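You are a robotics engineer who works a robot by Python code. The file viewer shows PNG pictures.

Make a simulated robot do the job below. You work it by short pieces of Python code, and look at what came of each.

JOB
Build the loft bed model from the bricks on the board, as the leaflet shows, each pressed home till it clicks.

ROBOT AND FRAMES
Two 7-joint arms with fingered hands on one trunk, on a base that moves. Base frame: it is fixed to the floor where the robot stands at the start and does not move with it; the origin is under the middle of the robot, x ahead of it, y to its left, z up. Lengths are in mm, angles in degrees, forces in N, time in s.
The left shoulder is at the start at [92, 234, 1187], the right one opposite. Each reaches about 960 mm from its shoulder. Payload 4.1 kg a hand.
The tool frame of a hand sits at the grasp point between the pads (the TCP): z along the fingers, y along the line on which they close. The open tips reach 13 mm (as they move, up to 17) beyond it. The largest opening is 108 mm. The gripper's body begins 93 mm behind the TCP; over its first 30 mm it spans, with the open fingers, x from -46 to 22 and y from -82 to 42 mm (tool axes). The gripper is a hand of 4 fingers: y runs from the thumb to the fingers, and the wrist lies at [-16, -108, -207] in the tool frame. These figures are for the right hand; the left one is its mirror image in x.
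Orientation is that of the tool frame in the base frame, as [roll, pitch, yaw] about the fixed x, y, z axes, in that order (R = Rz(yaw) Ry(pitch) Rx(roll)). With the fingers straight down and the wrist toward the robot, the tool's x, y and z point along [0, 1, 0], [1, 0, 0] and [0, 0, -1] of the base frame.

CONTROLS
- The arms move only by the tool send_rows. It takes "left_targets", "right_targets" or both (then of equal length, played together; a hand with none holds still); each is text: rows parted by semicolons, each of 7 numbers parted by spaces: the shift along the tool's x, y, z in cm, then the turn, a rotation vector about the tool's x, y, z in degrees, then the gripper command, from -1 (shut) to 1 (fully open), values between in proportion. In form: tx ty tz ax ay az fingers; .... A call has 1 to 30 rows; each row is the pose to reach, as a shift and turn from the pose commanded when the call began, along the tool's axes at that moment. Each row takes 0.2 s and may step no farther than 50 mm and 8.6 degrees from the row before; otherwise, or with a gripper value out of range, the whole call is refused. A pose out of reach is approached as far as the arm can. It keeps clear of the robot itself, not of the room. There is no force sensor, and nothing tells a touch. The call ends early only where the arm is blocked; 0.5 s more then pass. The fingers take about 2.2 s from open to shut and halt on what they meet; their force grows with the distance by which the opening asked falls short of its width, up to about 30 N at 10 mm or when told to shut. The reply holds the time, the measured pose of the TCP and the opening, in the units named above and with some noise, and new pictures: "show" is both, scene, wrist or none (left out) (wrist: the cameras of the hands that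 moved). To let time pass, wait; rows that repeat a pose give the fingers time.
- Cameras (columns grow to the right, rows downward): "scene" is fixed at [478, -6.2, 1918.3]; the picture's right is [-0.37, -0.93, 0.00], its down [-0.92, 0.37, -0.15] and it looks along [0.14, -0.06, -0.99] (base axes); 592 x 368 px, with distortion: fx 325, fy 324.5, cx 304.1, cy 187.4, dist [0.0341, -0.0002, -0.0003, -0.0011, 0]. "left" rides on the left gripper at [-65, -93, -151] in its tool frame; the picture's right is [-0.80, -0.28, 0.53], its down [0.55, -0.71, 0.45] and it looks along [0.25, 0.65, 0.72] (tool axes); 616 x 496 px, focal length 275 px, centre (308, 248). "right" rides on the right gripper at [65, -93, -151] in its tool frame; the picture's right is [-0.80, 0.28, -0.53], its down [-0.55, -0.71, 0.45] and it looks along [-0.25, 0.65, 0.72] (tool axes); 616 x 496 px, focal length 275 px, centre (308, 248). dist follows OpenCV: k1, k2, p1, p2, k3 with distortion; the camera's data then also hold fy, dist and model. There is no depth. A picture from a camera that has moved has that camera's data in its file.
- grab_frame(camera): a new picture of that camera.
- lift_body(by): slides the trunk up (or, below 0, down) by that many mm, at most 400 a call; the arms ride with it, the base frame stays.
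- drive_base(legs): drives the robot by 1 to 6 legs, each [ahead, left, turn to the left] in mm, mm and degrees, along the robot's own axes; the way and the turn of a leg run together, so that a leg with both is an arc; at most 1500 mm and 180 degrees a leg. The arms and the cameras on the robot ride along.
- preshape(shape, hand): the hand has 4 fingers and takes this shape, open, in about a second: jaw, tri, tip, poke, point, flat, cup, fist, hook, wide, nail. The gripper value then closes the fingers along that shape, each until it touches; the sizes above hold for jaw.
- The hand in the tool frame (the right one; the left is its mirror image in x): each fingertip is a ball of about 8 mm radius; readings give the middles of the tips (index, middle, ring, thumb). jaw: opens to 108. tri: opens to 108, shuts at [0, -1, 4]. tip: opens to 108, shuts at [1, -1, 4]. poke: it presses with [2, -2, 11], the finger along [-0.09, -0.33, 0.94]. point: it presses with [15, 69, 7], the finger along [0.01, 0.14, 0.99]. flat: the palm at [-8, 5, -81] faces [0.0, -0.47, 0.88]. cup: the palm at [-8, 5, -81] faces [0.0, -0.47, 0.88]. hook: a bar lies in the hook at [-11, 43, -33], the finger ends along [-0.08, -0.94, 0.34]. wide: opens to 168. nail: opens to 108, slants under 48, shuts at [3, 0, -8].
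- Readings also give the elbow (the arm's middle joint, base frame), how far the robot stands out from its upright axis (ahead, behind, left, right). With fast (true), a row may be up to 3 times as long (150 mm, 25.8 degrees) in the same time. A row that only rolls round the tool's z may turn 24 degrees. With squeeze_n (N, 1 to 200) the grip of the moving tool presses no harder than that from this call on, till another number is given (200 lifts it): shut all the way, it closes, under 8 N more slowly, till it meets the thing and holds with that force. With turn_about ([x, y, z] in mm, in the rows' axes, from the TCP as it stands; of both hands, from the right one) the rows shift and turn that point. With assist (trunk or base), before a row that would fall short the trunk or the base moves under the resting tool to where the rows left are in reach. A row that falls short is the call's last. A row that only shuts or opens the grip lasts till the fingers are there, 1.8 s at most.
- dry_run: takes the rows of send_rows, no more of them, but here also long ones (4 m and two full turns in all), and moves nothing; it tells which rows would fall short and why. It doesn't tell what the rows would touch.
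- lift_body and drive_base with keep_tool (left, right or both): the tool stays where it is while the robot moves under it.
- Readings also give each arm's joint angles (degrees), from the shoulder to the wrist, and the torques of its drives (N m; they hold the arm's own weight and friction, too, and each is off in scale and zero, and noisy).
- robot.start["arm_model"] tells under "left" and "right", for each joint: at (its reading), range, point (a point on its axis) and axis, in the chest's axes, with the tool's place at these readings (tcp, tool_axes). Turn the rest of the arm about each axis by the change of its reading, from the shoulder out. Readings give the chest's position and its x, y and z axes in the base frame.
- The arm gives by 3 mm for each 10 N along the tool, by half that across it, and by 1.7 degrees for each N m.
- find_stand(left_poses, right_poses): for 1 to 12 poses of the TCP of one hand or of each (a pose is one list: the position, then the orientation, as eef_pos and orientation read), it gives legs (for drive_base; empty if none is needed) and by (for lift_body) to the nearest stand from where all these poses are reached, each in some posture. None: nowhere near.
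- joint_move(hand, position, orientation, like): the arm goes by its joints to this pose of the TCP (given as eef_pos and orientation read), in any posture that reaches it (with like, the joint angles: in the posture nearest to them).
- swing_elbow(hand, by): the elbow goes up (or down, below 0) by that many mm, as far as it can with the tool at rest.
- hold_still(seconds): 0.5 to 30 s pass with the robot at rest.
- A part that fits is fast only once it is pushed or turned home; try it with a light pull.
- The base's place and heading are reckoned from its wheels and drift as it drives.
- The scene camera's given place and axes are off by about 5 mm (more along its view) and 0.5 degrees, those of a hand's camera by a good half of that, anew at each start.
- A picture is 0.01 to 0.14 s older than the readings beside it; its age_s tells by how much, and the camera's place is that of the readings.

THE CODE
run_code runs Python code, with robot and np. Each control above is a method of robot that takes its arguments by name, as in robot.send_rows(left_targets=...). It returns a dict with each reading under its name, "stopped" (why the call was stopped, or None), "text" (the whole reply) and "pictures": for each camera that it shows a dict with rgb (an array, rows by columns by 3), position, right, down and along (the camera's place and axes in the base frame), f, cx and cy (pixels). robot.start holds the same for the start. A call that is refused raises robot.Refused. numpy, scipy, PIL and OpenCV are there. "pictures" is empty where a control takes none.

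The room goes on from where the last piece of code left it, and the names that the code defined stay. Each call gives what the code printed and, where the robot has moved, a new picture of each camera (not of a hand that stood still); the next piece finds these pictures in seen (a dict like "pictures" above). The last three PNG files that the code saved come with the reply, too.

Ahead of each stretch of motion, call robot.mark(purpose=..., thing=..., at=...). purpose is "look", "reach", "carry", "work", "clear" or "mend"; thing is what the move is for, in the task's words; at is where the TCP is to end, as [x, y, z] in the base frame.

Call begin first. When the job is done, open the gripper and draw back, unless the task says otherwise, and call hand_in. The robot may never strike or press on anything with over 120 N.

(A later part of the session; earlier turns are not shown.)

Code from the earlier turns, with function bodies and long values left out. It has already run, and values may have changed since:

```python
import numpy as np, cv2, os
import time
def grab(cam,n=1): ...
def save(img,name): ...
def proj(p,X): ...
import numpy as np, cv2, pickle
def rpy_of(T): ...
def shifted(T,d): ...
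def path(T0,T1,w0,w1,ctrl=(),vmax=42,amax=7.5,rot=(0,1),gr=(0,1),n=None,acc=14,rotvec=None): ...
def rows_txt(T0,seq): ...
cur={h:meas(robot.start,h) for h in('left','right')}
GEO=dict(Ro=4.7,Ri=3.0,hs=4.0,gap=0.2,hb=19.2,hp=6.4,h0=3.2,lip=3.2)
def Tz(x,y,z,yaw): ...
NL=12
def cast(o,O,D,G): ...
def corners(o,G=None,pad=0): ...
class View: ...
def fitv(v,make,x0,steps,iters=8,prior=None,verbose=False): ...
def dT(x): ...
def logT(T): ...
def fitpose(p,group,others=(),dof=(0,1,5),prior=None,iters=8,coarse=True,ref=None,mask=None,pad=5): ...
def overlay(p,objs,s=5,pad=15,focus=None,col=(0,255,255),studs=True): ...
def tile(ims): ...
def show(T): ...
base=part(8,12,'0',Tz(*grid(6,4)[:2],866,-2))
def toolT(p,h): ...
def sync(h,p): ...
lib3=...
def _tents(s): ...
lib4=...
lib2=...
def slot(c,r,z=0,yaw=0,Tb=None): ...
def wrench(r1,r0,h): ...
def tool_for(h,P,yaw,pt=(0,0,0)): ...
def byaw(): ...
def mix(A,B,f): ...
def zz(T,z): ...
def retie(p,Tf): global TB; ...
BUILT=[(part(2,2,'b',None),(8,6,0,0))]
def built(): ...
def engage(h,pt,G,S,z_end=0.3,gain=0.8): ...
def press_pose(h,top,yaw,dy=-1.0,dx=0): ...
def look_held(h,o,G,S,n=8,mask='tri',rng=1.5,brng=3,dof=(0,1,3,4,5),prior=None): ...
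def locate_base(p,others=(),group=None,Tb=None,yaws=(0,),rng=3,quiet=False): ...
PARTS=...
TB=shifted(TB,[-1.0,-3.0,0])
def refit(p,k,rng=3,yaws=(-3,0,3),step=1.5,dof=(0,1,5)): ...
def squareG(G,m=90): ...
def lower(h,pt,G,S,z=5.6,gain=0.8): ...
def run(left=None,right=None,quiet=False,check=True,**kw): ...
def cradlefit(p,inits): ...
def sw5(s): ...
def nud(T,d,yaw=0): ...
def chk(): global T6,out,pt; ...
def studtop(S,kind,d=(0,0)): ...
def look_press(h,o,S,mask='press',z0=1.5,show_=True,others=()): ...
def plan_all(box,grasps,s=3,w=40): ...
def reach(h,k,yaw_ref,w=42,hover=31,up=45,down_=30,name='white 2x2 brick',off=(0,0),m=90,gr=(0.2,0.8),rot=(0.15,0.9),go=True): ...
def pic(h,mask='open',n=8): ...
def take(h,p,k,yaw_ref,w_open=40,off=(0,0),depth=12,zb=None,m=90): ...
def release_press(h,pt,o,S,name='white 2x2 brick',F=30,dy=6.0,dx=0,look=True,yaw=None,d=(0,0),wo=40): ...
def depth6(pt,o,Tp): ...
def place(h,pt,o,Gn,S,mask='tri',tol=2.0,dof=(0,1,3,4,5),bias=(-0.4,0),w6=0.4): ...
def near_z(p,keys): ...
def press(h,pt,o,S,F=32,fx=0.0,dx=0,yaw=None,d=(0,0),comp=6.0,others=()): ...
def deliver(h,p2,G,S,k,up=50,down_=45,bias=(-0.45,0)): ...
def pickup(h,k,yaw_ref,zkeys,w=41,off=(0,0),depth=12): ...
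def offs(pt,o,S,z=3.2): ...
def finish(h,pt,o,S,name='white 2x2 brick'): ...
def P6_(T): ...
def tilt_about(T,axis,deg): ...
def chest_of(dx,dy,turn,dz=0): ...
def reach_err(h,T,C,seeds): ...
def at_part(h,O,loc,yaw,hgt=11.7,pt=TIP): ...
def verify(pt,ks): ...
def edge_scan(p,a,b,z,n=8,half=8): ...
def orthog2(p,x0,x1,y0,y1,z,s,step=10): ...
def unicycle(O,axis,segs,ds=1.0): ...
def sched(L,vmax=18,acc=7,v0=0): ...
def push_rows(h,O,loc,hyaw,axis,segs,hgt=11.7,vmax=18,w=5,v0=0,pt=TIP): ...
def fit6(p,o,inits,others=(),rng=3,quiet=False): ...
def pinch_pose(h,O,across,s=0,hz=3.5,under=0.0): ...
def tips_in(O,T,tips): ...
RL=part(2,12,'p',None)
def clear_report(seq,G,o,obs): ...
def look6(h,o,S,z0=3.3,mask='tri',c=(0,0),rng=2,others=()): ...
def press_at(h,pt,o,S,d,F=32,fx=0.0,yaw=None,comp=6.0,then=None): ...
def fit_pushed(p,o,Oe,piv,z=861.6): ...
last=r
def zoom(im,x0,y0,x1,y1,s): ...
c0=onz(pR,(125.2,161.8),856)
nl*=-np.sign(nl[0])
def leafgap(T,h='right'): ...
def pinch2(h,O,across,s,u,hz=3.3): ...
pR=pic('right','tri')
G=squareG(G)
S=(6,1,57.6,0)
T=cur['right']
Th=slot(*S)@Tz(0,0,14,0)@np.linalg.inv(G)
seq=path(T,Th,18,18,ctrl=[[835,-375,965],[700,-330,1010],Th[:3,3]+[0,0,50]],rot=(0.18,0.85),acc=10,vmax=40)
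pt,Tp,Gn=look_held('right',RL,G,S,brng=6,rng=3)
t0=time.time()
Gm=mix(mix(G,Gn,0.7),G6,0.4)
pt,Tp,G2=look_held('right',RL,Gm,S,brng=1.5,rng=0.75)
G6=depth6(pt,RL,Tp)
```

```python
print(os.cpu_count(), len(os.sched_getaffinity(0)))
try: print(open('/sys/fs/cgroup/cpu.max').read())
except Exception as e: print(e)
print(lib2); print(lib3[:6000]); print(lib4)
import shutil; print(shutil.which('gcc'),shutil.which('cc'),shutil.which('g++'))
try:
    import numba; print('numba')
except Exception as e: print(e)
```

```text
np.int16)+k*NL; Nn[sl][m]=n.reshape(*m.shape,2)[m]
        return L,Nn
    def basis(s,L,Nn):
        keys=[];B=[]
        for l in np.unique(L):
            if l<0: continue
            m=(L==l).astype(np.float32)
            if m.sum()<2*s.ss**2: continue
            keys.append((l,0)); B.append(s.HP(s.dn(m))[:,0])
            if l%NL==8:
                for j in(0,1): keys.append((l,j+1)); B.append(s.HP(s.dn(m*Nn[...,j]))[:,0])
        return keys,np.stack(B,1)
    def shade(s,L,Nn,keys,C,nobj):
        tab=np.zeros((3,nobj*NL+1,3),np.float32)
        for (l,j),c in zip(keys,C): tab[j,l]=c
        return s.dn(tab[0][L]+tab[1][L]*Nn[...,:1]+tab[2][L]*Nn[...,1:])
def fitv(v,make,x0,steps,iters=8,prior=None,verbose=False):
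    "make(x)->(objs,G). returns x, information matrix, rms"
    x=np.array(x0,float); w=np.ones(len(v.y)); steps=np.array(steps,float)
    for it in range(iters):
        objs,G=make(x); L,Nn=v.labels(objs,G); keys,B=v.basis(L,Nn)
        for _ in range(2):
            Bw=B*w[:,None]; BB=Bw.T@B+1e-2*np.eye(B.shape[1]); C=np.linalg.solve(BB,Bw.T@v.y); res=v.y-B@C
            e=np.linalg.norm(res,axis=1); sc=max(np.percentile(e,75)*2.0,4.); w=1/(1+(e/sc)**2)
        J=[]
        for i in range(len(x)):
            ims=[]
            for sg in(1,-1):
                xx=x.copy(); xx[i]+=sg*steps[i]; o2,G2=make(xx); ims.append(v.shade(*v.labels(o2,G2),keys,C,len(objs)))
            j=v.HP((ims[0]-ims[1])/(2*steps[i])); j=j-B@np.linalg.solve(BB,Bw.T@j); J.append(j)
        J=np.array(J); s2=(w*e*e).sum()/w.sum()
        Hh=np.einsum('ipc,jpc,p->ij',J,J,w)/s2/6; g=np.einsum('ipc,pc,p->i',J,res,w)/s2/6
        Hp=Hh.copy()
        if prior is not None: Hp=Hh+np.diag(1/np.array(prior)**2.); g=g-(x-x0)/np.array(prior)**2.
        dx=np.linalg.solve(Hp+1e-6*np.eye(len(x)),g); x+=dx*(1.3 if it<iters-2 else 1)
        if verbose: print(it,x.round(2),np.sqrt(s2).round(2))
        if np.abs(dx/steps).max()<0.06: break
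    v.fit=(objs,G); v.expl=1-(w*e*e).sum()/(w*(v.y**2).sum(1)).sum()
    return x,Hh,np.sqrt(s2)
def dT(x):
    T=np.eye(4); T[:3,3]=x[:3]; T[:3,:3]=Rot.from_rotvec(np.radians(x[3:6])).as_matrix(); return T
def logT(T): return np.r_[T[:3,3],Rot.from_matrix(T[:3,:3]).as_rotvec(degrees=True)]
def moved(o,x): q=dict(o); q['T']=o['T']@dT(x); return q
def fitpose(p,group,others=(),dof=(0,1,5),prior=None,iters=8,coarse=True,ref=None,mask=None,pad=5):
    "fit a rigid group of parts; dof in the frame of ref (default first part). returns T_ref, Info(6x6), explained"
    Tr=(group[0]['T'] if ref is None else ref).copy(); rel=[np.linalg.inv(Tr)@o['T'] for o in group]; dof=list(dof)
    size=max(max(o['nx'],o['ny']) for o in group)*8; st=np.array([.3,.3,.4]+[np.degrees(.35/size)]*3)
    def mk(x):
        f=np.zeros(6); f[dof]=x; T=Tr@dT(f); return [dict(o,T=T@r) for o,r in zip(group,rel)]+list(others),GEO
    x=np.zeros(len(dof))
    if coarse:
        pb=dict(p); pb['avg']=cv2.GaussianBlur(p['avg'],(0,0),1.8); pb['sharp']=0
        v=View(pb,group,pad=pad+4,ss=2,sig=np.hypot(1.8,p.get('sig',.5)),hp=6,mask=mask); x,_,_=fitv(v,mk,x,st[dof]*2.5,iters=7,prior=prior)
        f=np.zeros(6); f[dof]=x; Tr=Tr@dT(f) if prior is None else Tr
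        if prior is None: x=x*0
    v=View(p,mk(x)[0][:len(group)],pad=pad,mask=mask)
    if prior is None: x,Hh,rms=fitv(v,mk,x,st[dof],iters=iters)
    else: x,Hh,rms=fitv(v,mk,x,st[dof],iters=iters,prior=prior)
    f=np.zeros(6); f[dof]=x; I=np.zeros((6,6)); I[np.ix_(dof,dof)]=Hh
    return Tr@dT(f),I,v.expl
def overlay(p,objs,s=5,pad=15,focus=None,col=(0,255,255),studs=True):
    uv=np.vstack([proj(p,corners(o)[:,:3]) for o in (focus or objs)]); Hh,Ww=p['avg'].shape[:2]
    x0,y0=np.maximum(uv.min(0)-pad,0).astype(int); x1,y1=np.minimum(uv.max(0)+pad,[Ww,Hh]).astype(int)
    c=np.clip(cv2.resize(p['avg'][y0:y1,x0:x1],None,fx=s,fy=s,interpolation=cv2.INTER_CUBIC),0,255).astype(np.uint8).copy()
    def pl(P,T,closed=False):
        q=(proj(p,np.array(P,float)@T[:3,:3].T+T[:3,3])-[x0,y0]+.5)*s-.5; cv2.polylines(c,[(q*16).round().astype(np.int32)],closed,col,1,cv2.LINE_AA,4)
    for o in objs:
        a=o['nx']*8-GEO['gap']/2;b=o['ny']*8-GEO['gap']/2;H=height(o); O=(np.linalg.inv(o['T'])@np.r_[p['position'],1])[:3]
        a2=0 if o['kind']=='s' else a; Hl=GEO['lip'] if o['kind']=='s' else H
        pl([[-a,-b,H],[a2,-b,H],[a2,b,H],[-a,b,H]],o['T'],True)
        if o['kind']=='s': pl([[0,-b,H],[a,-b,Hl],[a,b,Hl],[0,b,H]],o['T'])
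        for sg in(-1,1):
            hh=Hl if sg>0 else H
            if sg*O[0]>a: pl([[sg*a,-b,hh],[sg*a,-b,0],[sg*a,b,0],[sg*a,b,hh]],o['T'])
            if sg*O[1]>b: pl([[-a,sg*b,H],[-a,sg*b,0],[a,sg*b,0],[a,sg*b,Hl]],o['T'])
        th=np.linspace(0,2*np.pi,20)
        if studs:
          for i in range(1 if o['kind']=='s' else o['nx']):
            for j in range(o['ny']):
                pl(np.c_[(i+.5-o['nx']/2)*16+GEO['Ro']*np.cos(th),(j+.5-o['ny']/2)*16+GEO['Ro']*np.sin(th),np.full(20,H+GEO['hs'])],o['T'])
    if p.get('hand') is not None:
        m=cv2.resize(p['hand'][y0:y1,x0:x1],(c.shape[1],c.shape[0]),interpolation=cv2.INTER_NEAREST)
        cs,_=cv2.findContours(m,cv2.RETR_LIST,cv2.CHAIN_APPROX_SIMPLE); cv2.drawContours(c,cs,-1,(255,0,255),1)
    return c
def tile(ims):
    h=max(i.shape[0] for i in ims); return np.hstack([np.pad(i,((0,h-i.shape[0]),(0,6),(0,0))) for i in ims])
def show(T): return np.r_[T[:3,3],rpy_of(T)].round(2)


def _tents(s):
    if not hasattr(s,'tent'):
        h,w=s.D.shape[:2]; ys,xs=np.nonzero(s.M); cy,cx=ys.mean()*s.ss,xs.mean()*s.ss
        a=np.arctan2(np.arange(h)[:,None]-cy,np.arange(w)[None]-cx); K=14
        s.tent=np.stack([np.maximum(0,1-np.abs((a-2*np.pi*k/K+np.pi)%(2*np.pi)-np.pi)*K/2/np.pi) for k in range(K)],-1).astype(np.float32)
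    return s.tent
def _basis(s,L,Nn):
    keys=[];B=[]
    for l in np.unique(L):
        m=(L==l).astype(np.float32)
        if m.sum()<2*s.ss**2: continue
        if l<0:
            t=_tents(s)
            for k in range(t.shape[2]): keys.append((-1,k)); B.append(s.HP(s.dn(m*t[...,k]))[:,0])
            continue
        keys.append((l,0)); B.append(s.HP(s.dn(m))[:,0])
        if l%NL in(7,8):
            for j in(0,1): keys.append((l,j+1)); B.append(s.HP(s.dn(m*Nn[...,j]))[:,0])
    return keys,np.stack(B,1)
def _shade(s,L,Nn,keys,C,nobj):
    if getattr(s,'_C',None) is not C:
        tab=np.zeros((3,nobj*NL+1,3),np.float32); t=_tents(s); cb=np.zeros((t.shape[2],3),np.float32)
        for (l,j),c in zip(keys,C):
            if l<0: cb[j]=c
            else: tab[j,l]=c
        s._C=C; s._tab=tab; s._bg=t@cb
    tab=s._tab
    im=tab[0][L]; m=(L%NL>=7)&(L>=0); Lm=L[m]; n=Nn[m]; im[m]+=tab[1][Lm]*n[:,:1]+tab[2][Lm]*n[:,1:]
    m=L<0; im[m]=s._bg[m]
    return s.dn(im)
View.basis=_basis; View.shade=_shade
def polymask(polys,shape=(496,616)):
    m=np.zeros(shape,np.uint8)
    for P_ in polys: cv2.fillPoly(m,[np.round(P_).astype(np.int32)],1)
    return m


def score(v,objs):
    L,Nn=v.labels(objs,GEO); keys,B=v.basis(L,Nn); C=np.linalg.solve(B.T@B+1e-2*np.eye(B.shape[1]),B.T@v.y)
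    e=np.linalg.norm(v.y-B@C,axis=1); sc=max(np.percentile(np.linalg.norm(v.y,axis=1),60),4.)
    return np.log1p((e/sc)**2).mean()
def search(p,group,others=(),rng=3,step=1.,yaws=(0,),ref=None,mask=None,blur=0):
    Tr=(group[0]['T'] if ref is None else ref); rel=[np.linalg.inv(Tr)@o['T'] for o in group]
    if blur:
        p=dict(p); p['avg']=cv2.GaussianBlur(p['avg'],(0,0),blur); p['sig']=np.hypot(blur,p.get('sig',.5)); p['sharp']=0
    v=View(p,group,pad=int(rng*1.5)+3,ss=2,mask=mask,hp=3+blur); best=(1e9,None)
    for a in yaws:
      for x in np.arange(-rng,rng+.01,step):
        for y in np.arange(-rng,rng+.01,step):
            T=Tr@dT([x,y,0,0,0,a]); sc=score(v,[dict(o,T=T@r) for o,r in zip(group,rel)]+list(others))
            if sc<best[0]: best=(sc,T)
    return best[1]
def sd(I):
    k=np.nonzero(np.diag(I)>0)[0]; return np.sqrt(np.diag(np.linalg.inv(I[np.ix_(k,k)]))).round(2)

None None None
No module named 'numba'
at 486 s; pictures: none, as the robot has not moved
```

```python
print(os.cpu_count(), len(os.sched_getaffinity(0)), cv2.getNumThreads())
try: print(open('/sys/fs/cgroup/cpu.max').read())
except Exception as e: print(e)
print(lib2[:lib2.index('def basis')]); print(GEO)
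objs=[base]+built(); t0=time.time(); v=View(pt,objs,pad=5); t1=time.time(); L,Nn=v.labels(objs,GEO); t2=time.time(); keys,B=v.basis(L,Nn); t3=time.time(); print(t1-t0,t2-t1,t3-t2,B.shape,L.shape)
t0=time.time(); B.T@B; print(time.time()-t0)
```

```text
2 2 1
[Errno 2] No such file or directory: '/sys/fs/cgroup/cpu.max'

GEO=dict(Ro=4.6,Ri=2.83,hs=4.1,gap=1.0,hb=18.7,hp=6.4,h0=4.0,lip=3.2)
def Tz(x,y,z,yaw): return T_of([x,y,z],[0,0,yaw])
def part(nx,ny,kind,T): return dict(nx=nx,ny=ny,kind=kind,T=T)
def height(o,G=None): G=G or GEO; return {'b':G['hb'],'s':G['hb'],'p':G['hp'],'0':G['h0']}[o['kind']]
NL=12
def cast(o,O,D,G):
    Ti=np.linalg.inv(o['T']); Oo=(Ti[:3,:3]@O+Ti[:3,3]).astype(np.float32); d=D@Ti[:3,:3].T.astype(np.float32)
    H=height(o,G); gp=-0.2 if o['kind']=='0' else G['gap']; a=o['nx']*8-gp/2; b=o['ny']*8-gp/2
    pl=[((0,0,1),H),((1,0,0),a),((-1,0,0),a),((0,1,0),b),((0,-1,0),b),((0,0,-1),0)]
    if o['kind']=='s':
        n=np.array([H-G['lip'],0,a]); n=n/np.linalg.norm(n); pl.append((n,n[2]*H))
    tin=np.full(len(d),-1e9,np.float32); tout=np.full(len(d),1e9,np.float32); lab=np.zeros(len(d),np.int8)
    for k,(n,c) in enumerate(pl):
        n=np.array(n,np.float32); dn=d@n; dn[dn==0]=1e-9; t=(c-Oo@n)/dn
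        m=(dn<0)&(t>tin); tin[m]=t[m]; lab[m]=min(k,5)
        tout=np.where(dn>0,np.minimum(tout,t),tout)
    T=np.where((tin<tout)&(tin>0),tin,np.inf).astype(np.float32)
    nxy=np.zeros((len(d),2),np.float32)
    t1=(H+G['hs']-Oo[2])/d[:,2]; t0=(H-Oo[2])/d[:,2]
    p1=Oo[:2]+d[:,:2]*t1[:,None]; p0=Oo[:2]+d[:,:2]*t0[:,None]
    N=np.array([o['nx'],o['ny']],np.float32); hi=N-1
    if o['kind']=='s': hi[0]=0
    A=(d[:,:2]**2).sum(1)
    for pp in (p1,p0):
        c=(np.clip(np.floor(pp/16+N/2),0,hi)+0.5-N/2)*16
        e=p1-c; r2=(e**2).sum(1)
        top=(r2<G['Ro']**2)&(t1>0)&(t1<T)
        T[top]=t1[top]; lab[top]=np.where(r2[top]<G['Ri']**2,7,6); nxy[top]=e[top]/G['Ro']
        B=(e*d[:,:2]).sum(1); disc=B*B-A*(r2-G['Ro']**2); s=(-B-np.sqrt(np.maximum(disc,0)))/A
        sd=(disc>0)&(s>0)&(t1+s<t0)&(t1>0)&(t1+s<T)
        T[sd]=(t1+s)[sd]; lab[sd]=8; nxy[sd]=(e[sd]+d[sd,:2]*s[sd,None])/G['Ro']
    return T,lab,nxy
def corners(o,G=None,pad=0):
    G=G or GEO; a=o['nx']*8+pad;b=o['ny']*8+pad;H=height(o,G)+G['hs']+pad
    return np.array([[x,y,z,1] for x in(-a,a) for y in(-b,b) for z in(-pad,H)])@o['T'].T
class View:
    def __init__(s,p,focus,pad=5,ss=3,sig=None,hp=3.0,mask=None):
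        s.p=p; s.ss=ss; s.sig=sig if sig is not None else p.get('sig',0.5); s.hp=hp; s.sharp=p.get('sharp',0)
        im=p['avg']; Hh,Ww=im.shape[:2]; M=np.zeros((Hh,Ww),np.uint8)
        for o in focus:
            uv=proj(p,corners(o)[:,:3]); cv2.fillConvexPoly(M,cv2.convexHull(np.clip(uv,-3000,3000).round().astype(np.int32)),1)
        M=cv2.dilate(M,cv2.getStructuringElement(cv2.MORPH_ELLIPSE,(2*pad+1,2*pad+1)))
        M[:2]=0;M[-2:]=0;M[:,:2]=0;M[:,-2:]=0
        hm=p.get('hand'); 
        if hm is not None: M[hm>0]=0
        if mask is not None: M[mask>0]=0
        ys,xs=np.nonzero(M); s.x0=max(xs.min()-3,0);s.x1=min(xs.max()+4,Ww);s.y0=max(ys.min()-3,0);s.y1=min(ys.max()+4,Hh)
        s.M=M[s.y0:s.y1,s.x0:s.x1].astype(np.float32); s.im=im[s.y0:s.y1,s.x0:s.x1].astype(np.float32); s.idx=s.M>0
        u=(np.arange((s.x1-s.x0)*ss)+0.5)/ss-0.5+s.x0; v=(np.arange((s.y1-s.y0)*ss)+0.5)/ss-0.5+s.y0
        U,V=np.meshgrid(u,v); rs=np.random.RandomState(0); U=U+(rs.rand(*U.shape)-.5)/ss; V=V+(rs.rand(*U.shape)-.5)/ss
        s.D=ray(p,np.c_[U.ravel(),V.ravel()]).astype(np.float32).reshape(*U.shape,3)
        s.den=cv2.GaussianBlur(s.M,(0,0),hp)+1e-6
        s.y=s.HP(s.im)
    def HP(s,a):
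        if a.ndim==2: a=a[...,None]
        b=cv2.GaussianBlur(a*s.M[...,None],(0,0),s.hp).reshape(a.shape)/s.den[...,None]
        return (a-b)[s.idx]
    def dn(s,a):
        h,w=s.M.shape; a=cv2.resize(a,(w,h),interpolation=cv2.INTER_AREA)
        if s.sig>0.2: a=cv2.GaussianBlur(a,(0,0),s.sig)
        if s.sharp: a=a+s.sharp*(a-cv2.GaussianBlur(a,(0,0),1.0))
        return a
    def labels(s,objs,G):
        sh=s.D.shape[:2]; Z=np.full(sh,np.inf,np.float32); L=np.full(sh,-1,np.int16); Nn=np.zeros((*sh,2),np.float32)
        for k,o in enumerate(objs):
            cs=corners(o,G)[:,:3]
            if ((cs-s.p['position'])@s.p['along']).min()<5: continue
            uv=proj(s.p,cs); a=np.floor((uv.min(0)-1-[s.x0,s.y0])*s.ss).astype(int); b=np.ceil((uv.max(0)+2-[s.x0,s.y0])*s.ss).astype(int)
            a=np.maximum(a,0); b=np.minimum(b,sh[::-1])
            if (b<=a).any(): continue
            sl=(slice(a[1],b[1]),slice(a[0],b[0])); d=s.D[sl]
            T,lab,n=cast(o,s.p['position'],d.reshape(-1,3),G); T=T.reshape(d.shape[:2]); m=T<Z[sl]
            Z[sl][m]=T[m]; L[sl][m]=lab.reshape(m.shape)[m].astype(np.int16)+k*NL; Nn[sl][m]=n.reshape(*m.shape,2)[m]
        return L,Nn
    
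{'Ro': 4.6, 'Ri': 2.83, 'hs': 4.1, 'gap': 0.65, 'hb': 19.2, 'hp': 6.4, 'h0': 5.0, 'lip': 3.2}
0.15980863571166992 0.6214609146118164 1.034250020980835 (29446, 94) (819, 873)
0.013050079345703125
at 486 s; pictures: none, as the robot has not moved
```

```python
from concurrent.futures import ThreadPoolExecutor
POOL=ThreadPoolExecutor(2)
def _draw(s,o,k,G,Z,L,Nn):
    sh=Z.shape; cs=corners(o,G)[:,:3]
    if ((cs-s.p['position'])@s.p['along']).min()<5: return
    uv=proj(s.p,cs); a=np.floor((uv.min(0)-1-[s.x0,s.y0])*s.ss).astype(int); b=np.ceil((uv.max(0)+2-[s.x0,s.y0])*s.ss).astype(int)
    a=np.maximum(a,0); b=np.minimum(b,sh[::-1])
    if (b<=a).any(): return
    sl=(slice(a[1],b[1]),slice(a[0],b[0]))
    if not hasattr(s,'MM'): s.MM=cv2.resize(cv2.dilate(s.M,np.ones((7,7),np.uint8)),sh[::-1],interpolation=cv2.INTER_NEAREST)>0
    hm=np.zeros((b[1]-a[1],b[0]-a[0]),np.uint8); cv2.fillConvexPoly(hm,cv2.convexHull(np.clip((uv+.5-[s.x0,s.y0])*s.ss-a,-9000,9000).round().astype(np.int32)),1)
    mm=(cv2.dilate(hm,np.ones((5,5),np.uint8))>0)&s.MM[sl]; iy,ix=np.nonzero(mm)
    if not len(iy): return
    fl=(iy+a[1])*sh[1]+ix+a[0]
    T,lab,n=cast(o,s.p['position'],s.D.reshape(-1,3)[fl],G); m=T<Z.ravel()[fl]; fl=fl[m]
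    Z.ravel()[fl]=T[m]; L.ravel()[fl]=lab[m].astype(np.int16)+k*NL; Nn.reshape(-1,2)[fl]=n[m]
def _labels(s,objs,G):
    sh=s.D.shape[:2]; n0=getattr(s,'ng',len(objs))
    key=b''.join(o['T'].tobytes() for o in objs[n0:])
    if getattr(s,'_key',None)!=key:
        Z=np.full(sh,np.inf,np.float32); L=np.full(sh,-1,np.int16); Nn=np.zeros((*sh,2),np.float32)
        for k in range(n0,len(objs)): _draw(s,objs[k],k,G,Z,L,Nn)
        s._st=(Z,L,Nn); s._key=key
    Z,L,Nn=[a.copy() for a in s._st]
    for k in range(n0): _draw(s,objs[k],k,G,Z,L,Nn)
    return L,Nn
if not hasattr(View,'_init0'): View._init0=View.__init__; View._labels0=View.labels; fitv0=fitv
def _init(s,p,focus,*a,**k): View._init0(s,p,focus,*a,**k); s.ng=len(focus)
View.__init__=_init; View.labels=_labels
from scipy import ndimage
def _basis2(s,L,Nn):
    keys=[];B=[]; h,w=s.M.shape; ss=s.ss; mg=int(3*s.hp)+3
    def col(a,y0,y1,x0,x1):
        a=cv2.resize(a,(x1-x0,y1-y0),interpolation=cv2.INTER_AREA)
        if s.sig>0.2: a=cv2.GaussianBlur(a,(0,0),s.sig)
        if s.sharp: a=a+s.sharp*(a-cv2.GaussianBlur(a,(0,0),1.0))
        f=np.zeros((h,w),np.float32); f[y0:y1,x0:x1]=a-cv2.GaussianBlur(a*s.M[y0:y1,x0:x1],(0,0),s.hp)/s.den[y0:y1,x0:x1]; return f[s.idx]
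    for l,sl in enumerate(ndimage.find_objects((L+2).astype(np.int32)),-1):
        if sl is None: continue
        y0=max(sl[0].start//ss-mg,0);y1=min(sl[0].stop//ss+mg,h);x0=max(sl[1].start//ss-mg,0);x1=min(sl[1].stop//ss+mg,w); c=(slice(y0*ss,y1*ss),slice(x0*ss,x1*ss))
        m=(L[c]==l).astype(np.float32)
        if m.sum()<2*ss**2: continue
        if l<0:
            t=_tents(s)
            for k in range(t.shape[2]): keys.append((-1,k)); B.append(col(m*t[c][...,k],y0,y1,x0,x1))
            continue
        keys.append((l,0)); B.append(col(m,y0,y1,x0,x1))
        if l%NL in(7,8):
            for j in(0,1): keys.append((l,j+1)); B.append(col(m*Nn[c][...,j],y0,y1,x0,x1))
    return keys,np.stack(B,1)
View.basis=_basis2
def fitv(v,make,x0,steps,iters=8,prior=None,verbose=False):
    x=np.array(x0,float); w=np.ones(len(v.y)); steps=np.array(steps,float); xJ=None
    for it in range(iters):
        objs,G=make(x); L,Nn=v.labels(objs,G); keys,B=v.basis(L,Nn)
        for _ in range(2):
            Bw=B*w[:,None].astype(np.float32); BB=(Bw.T@B).astype(float)+1e-2*np.eye(B.shape[1]); C=np.linalg.solve(BB,Bw.T@v.y); res=v.y-B@C.astype(np.float32)
            e=np.linalg.norm(res,axis=1); sc=max(np.percentile(e,75)*2.0,4.); w=1/(1+(e/sc)**2)
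        if xJ is None or np.abs((x-xJ)/steps).max()>1.0:
            v.shade(L,Nn,keys,C,len(objs))
            def one(a):
                xx=x.copy(); xx[a[0]]+=a[1]*steps[a[0]]; o2,G2=make(xx); return v.shade(*v.labels(o2,G2),keys,C,len(objs))
            ims=list(POOL.map(one,[(i,sg) for i in range(len(x)) for sg in(1,-1)]))
            J0=[v.HP((ims[2*i]-ims[2*i+1])/np.float32(2*steps[i])) for i in range(len(x))]; xJ=x.copy()
        J=np.array([j-B@np.linalg.solve(BB,Bw.T@j).astype(np.float32) for j in J0]); s2=(w*e*e).sum()/w.sum()
        Jw=(J*w[None,:,None]).reshape(len(x),-1); Hh=Jw@J.reshape(len(x),-1).T/s2/6; g=Jw@res.ravel()/s2/6
        Hp=Hh.copy()
        if prior is not None: Hp=Hh+np.diag(1/np.array(prior)**2.); g=g-(x-x0)/np.array(prior)**2.
        dx=np.linalg.solve(Hp+1e-6*np.eye(len(x)),g); x+=dx*(1.3 if it<iters-2 else 1)
        if verbose: print(it,x.round(2),np.sqrt(s2).round(2))
        if np.abs(dx/steps).max()<0.07: break
    v.fit=(objs,G); v.expl=1-(w*e*e).sum()/(w*(v.y**2).sum(1)).sum()
    return x,Hh,np.sqrt(s2)
t0=time.time(); Tf=locate_base(pt,[dict(RL,T=Tp)],built(),rng=1.5); print(show(TB),time.time()-t0)
t0=time.time(); T,I,e=fitpose(pt,[dict(RL,T=Tp@dT([.5,-.5,.4,0,0,.3]))],[base]+built(),dof=range(6),coarse=False,iters=15); print(logT(np.linalg.inv(slot(*S))@T).round(2),e,time.time()-t0)
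```

```text
base [ 671.6  -191.33  862.02   -0.01    0.04    1.35] 0.837
[ 671.63 -191.33  862.      0.      0.      1.36] 10.60066843032837
[ 0.25  0.29  6.45 -0.37 -0.96  0.15] 0.8570465 3.51483416557312
at 486 s; pictures: none, as the robot has not moved
```

```python
Gm=mix(Gm,mix(G2,G6,0.5),0.6); r0=last
r=engage('right',pt,Gm,slot(*S),z_end=1.5,gain=0.9); print(wrench(last,r0,'right'))
pt,Te=look6('right',RL,S)
save(overlay(pt,[dict(RL,T=Te)],s=3,pad=30),'a.png')
```

```text
right t 487.3 [625.3, -191.2, 934.3] [-179.4, -7.8, 89.1] m-cmd [1.  0.3 1.8] [-0.   0.3 -0.4] m-raw [-0.1  0.3  1.6] chest z 1170.3 w 24.4 tips [[9.6, 20.6, 3.7], [-8.8, 20.8, 4.2], [-0.9, -22.0, 3.7]] 
[-0.5 -0.9 -3.3]
base [ 671.79 -191.02  862.34   -0.13    0.46    1.12] 0.667
tool [ 624.32 -191.16  933.71 -179.88   -7.95   89.17] | part [-0.14 -0.14  3.19  0.1  -0.53 -0.01] 0.846 in tool [ -1.76  -0.63   5.73 172.15   0.37  88.01]
at 487 s; pictures: scene, right, a.png
```

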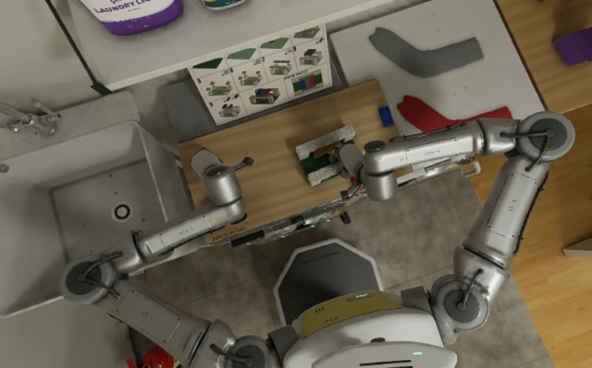

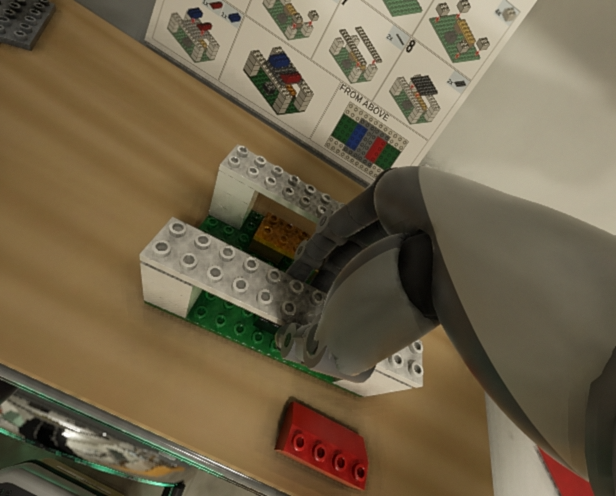

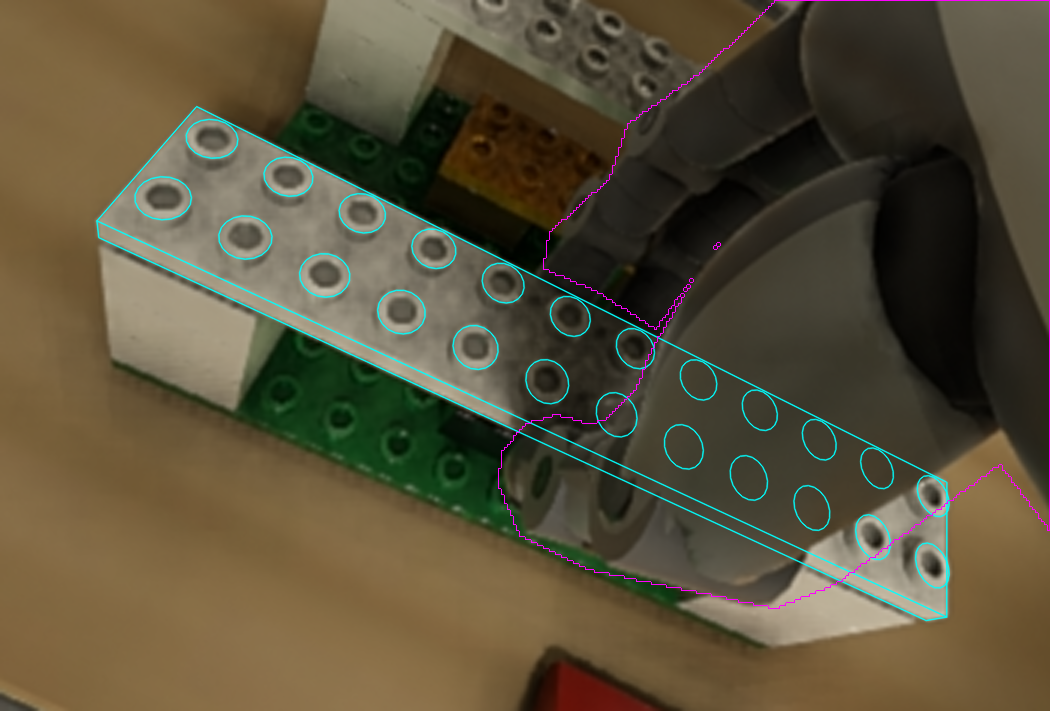

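```python
RL['name']='white 2x12 plate'
def release_to(h,pt,o,S,d,wo=40,yaw=None,rise=24):
    Ta=toolT(pt,h); cur[h]=shifted(Ta,[0,0,-1.0]); yaw=byaw() if yaw is None else yaw
    Tn=press_pose(h,studtop(S,o['kind'],d)+[0,0,9+1],yaw,dy=11.5); T=cur[h]
    robot.mark(purpose='work',thing=o.get('name','plate'),at=list(Tn[:3,3]-[0,0,10]))
    zt=max(Tn[2,3]+6,T[2,3]+rise)
    seq=path(T,Tn,wo,5,ctrl=[zz(T,zt+4)[:3,3],zz(T,zt+8)[:3,3],zz(Tn,zt)[:3,3]],rot=(0.25,0.9),gr=(0.35,1),acc=8,vmax=22)
    return run(**{h:[(T,wo)]+seq+[(Tn,5)]})
r=release_to('right',pt,RL,S,(0,80))
pt,Te=look6('right',RL,S,mask='press'); print(pt['tips'].tolist())
save(overlay(pt,[dict(RL,T=Te)],s=3,pad=30),'a.png')
```

```text
right t 490.6 [610.3, -110.7, 955.8] [-179.2, 0.0, 91.2] m-cmd [-0.4  1.5 -0.8] [-0.   0.8  0.1] m-raw [-1.6  1.8 -0.9] chest z 1168.9 w 6.6 tips [[9.2, 7.6, 3.2], [-10.0, 7.0, 3.4], [2.9, -6.4, 1.1]] 
base [ 670.7  -190.3   861.74    0.21    0.29    1.21] 0.813
tool [ 609.58 -110.93  955.82 -179.45    0.25   91.15] | part [-0.02 -0.03  3.23 -0.09  0.52 -0.05] 0.863 in tool [ -80.53   11.76   28.24 -179.83    0.03   89.99]
[[9.2, 7.6, 3.2], [-10.0, 7.0, 3.4], [-27.4, -7.1, -62.0], [2.9, -6.4, 1.1]]
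at 491 s; pictures: scene, right, a.png
```

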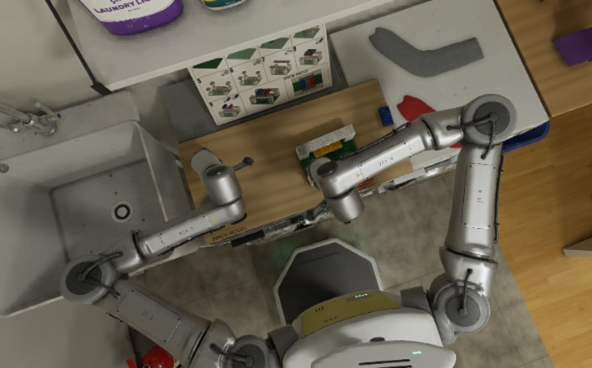

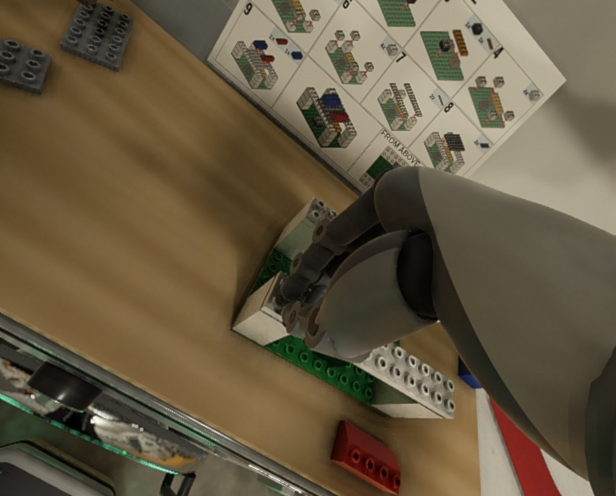

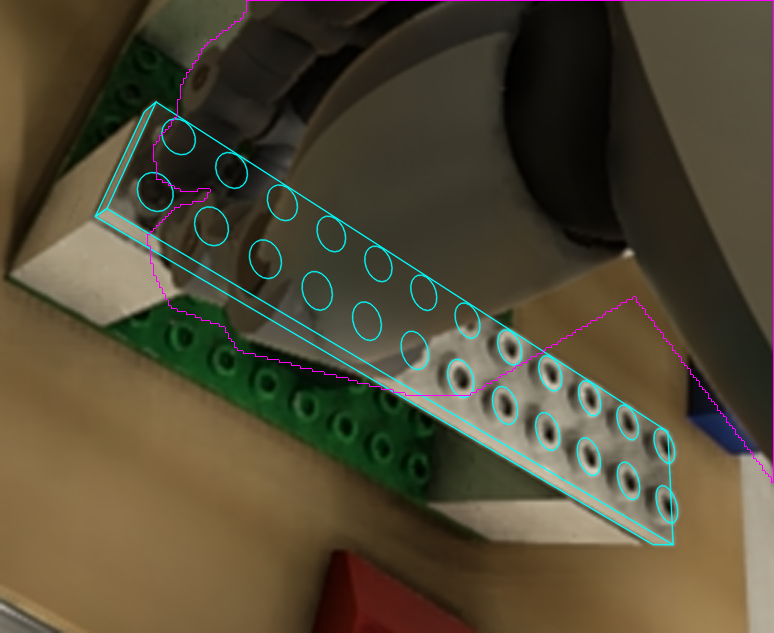

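```python
rr=grab('right',1)['r']; print({k:v for k,v in rr.items() if 'right_fingertips' in k or 'right_grip' in k})
if 'right_fingertips' in rr: pt['tips']=np.array(rr['right_fingertips'])
r=press_at('right',pt,RL,S,(0,80),then=(0,-80))
pt,Te=look6('right',RL,S,z0=1.6,mask='press'); print(pt['tips'].tolist())
save(overlay(pt,[dict(RL,T=Te)],s=3,pad=30),'a.png')
```

```text
{}
right t 493.3 [609.9, -113.1, 953.9] [-179.8, -0.2, 91.2] m-cmd [ 2.6 -1.5  0.8] [ 0.2  0.1 -0. ] m-raw [ 0.3  0.1 -0.1] chest z 1168.8 w 4.4 tips [[9.6, 11.8, 5.9], [-9.2, 11.5, 4.5], [1.2, -10.7, 3.6]] 
right t 495.1 [614.5, -273.7, 956.0] [-179.7, -0.3, 91.2] m-cmd [ 1.6 -2.2  0.4] [ 0.3  0.3 -0. ] m-raw [-1.2 -0.5 -0. ] chest z 1172.0 w 4.3 tips [[9.3, 9.5, 4.0], [-8.4, 10.9, 4.9], [1.2, -10.7, 3.6]] 
base [ 671.03 -190.99  861.83    0.01    0.08    1.13] 0.728
tool [ 614.24 -273.09  956.08 -179.74   -0.3    91.21] | part [ 0.02 -0.18  2.41 -1.41 -1.32 -0.16] 0.877 in tool [ 80.62  10.67  29.44 178.3    1.58  90.22]
[[9.3, 9.5, 4.0], [-8.4, 10.9, 4.9], [-27.5, -6.9, -59.3], [1.2, -10.7, 3.6]]
at 495 s; pictures: scene, right, a.png
```

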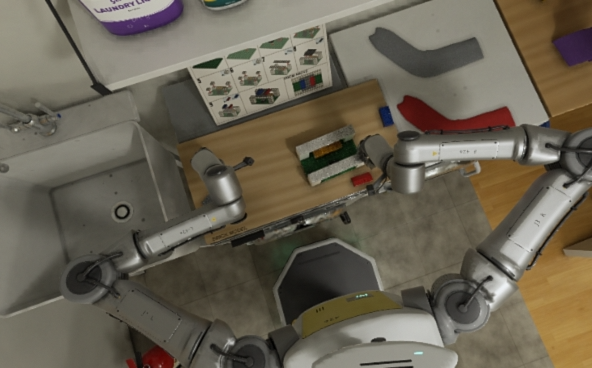

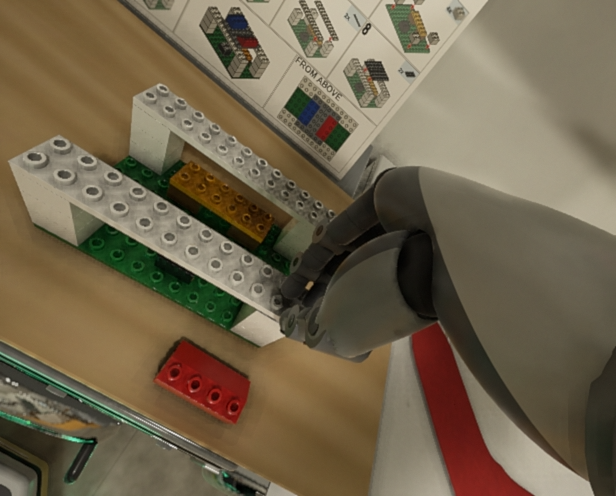

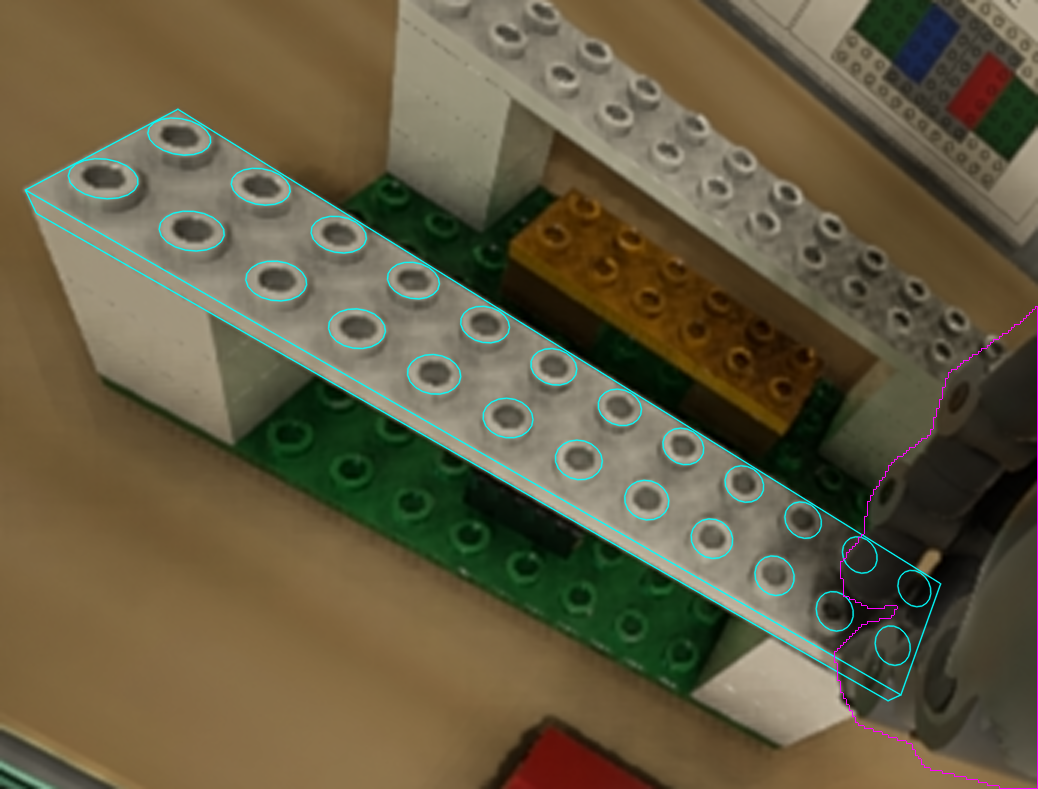

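```python
r=press_at('right',pt,RL,S,(0,-80))
pt,Te=look6('right',RL,S,z0=0.5,mask='press')
save(overlay(pt,[dict(RL,T=slot(*S))],s=3,pad=30),'a.png')
verify(pt,[15])
```

```text
right t 497.8 [608.5, -271.6, 954.4] [179.9, -0.2, 91.2] m-cmd [0.1 0.7 1.3] [ 0.2 -0.1  0.1] m-raw [-1.4  0.8  1.4] chest z 1171.9 w 2.8 tips [[9.3, 10.9, 5.4], [-9.4, 10.5, 5.0], [1.2, -10.7, 3.6]] 
base [ 669.17 -191.39  863.13    0.01    0.06    0.04] 0.709
tool [ 607.62 -271.4   952.93  179.87   -0.07   91.17] | part [-0.06 -0.21  0.87 -0.27 -0.88 -0.21] 0.881 in tool [ 79.44  15.05  27.59 179.66   0.75  91.34]
(1, 1, 38.4, 0)  seat (2,) [ 0.    0.    6.84  0.    0.   -0.  ] 0.794 [0.03]
  seat (2, 3, 4) [ 0.    0.    7.04  0.64  0.04 -0.  ] 0.817 [0.05 0.09 0.09]
at 498 s; pictures: scene, right, a.png
```

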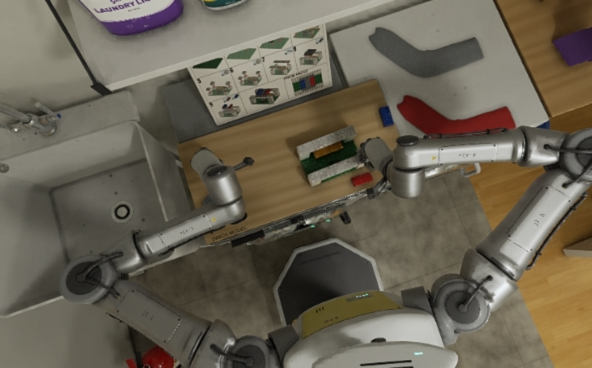

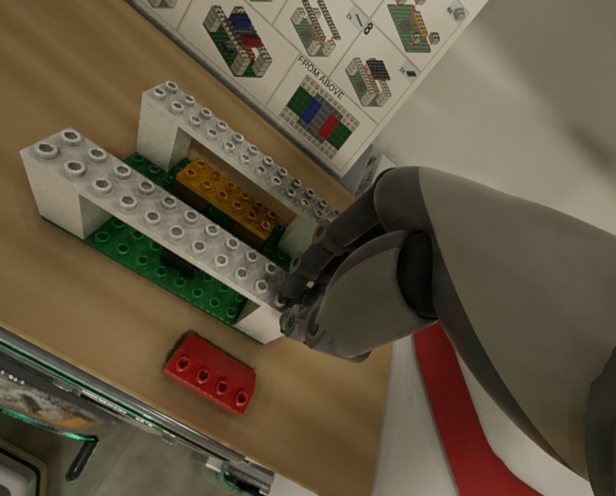

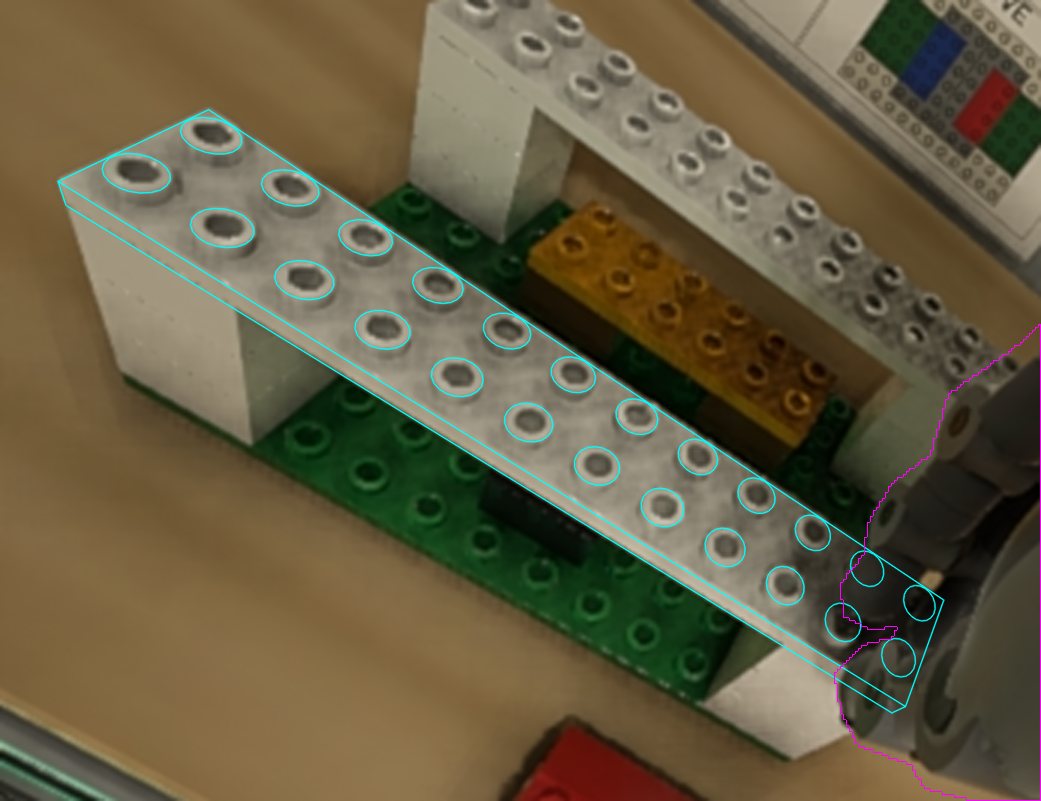

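```python
BUILT.append((RL,S))
p=pic('right','press',n=16); Tf=locate_base(p,[],built(),rng=0); pt=retie(p,Tf)
verify(pt,[16,17])
def zoomP(p,P,r=35,s=8):
    u,v=proj(p,np.array(P)[None,:3])[0].round().astype(int); c=p['avg'][max(v-r,0):v+r,max(u-r,0):u+r]; c=cv2.resize(c,None,fx=s,fy=s,interpolation=cv2.INTER_CUBIC); return np.clip(c*min(2.5,235/np.percentile(c,99)),0,255).astype(np.uint8)
save(tile([zoomP(pt,slot(*S)@[-16,76,0,1]),zoomP(pt,slot(*S)@[-16,-72,0,1])]),'a.png')
```

```text
base [ 669.02 -191.4   863.31    0.08    0.27    0.06] 0.848
(6, 7, 57.6, 0)  seat (2,) [ 0.    0.   -0.03  0.    0.    0.  ] 0.855 [0.02]
  seat (2, 3, 4) [ 0.    0.    0.04 -0.02 -0.43 -0.  ] 0.859 [0.02 0.02 0.06]
(6, 1, 57.6, 0)  seat (2,) [0.   0.   0.06 0.   0.   0.  ] 0.866 [0.01]
  seat (2, 3, 4) [ 0.    0.    0.21  0.   -1.02  0.  ] 0.876 [0.02 0.02 0.04]
at 498 s; pictures: a.png
```

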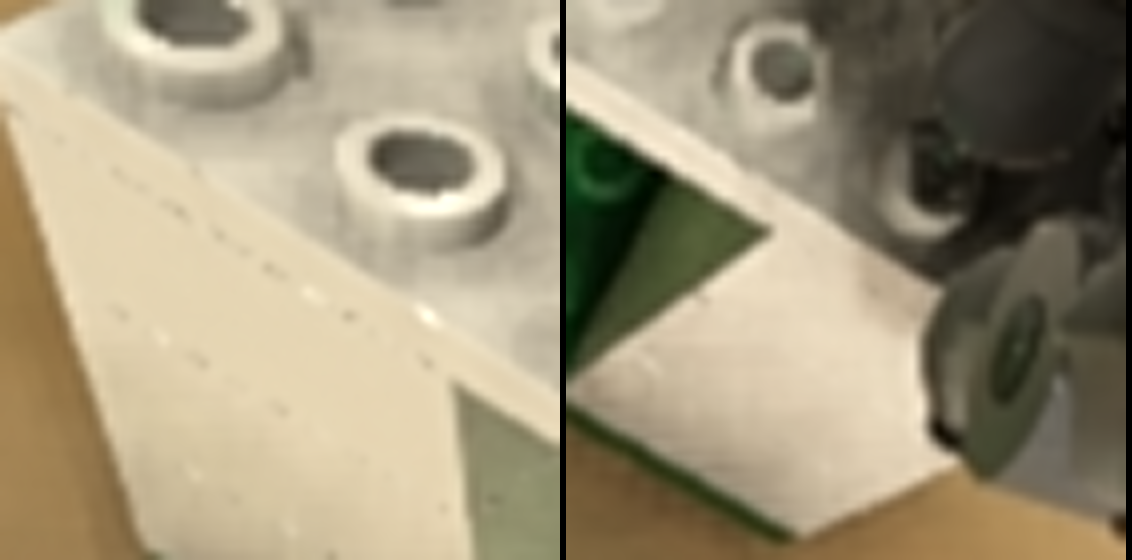

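```python
pL=pic('left','press',n=12); sync('left',pL)
for k in ('G1','G2'): Tq=fit6(pL,PARTS[k],[PARTS[k]['T']],rng=0)
E=edge_scan(pL,(898,60),(906,160),861.5,n=6); print(E.round(1))
O=PARTS['G1']['T']; AX=Tz(40,0,0,0); LOC=(-48-5.3-40,0)
Os,s_=unicycle(O@AX,0,[(4,0),(91,-32.5),(29,0)]); print(show(Os[-1]@np.linalg.inv(AX)))
im=orthog2(pL,640,1040,80,360,861.5,2.2,step=20); x1,y1,sc_=1040,360,2.2
for U in Os[::30]+[Os[-1]]:
    cs=corners(dict(PARTS['G1'],T=U@np.linalg.inv(AX)))[[0,2,6,4]]; cv2.polylines(im,[np.c_[(y1-cs[:,1])*sc_,(x1-cs[:,0])*sc_].astype(np.int32)],True,(0,255,255),1)
save(im,'a.png')
```

```text
fit6 [813.1  188.91 862.76  -0.72   0.77  29.02] 0.686 [0.1  0.05 0.13 0.16 0.09 0.07]
  fit6 [696.04 204.69 861.61   0.52  -0.62 -57.82] 0.786 [0.04 0.03 0.06 0.06 0.04 0.03]
[[899.   59.9]
 [900.1  80. ]
 [901.  100. ]
 [901.8 120.1]
 [903.2 140.1]
 [904.  160.2]]
[927.88 231.26 862.     0.     0.    -3.57]
at 498 s; pictures: a.png
```

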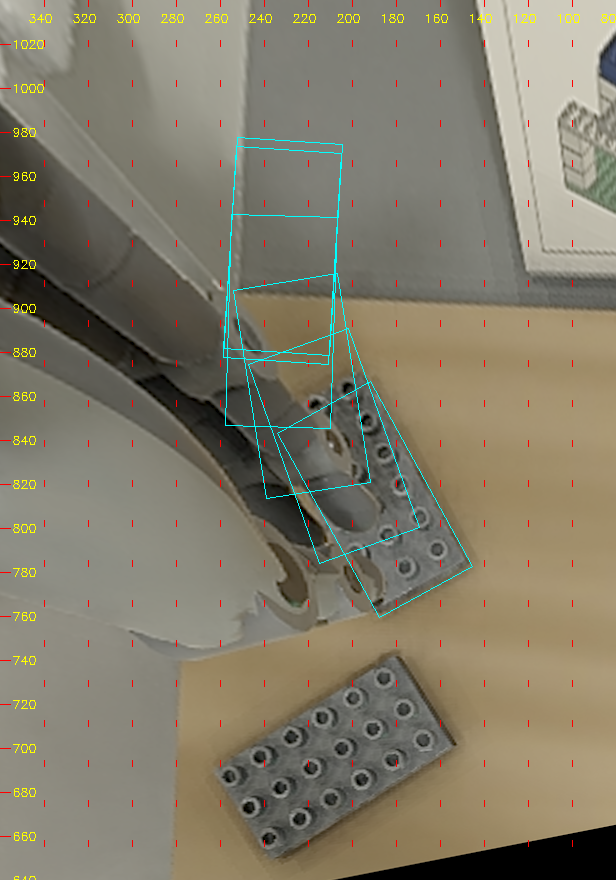

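```python
AX=Tz(35,0,0,0); AXi=np.linalg.inv(AX); SKL=3.0
T0=at_part('left',O,(-48-5.3-5,0),SKL); T=cur['left']; print(show(T0))
sl=path(T,T0,5,5,ctrl=[zz(T0,915)[:3,3]],vmax=24,acc=8,rot=(0,.7))
sync('right',pt); PARTS['Blue']['name']='blue 2x4 brick'
o=PARTS['Blue']; Tb_=tool_for('right',o['T'][:3,3]+[0,0,12+50],rpy_of(o['T'])[2],(0,0,4)); T=cur['right']
sr=path(T,Tb_,5,76,ctrl=[T[:3,3]+[0,0,30],T[:3,3]+[30,-70,45],Tb_[:3,3]+[-10,5,45]],gr=(0.25,0.95),acc=10,vmax=34); print(len(sl),len(sr))
robot.mark(purpose='reach',thing='grey 3x6 plate',at=list(T0[:3,3]))
r=run(left=sl,right=sr)
pL=pic('left','press'); refit(pL,'G1',rng=1.5,yaws=(0,)); print(tips_in(PARTS['G1']['T'],toolT(pL,'left'),pL['tips']))
Tq=fit6(pL,PARTS['G1'],[PARTS['G1']['T']],rng=0); Tq=fit6(pL,PARTS['G2'],[PARTS['G2']['T']],rng=0)
save(overlay(pL,[PARTS['G1']],s=4,pad=35),'a.png')
```

```text
[752.57 155.66 878.1  180.     0.   121.93]
6 10
left t 500.9 [751.8, 155.4, 877.5] [180.0, 0.2, 121.8] m-cmd [-0.8 -0.3 -0.6] [-0.2 -0.1 -0.1] m-raw [-0.9  0.8  0.1] chest z 1170.9 w 4.1 tips [[-9.3, 10.0, 5.8], [9.0, 10.8, 4.9], [-0.9, -11.2, 2.4]] 
right t 500.9 [733.4, -419.7, 928.2] [-179.8, 0.0, 83.5] m-cmd [0.9 0.6 0.2] [0.  0.2 0.2] m-raw [-1.8  1.5  0.5] chest z 1170.9 w 75.6 tips [[9.1, 45.0, 3.4], [-9.0, 46.0, 4.1], [-5.0, -46.5, 2.1]] 
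G1  loose [812.03 188.89 862.     0.     0.    28.88] 0.72 [0.04 0.03 0.06]
[[-58.9, -8.9, 9.5], [-59.0, 9.4, 10.3], [-80.5, -1.6, 12.9]]
  fit6 [812.55 189.46 861.34   0.04   0.42  29.05] 0.762 [0.09 0.05 0.09 0.13 0.05 0.06]
  fit6 [695.4  204.67 860.71   0.1   -0.49 -57.77] 0.795 [0.04 0.02 0.04 0.05 0.03 0.03]
at 501 s; pictures: scene, right, left, a.png
```

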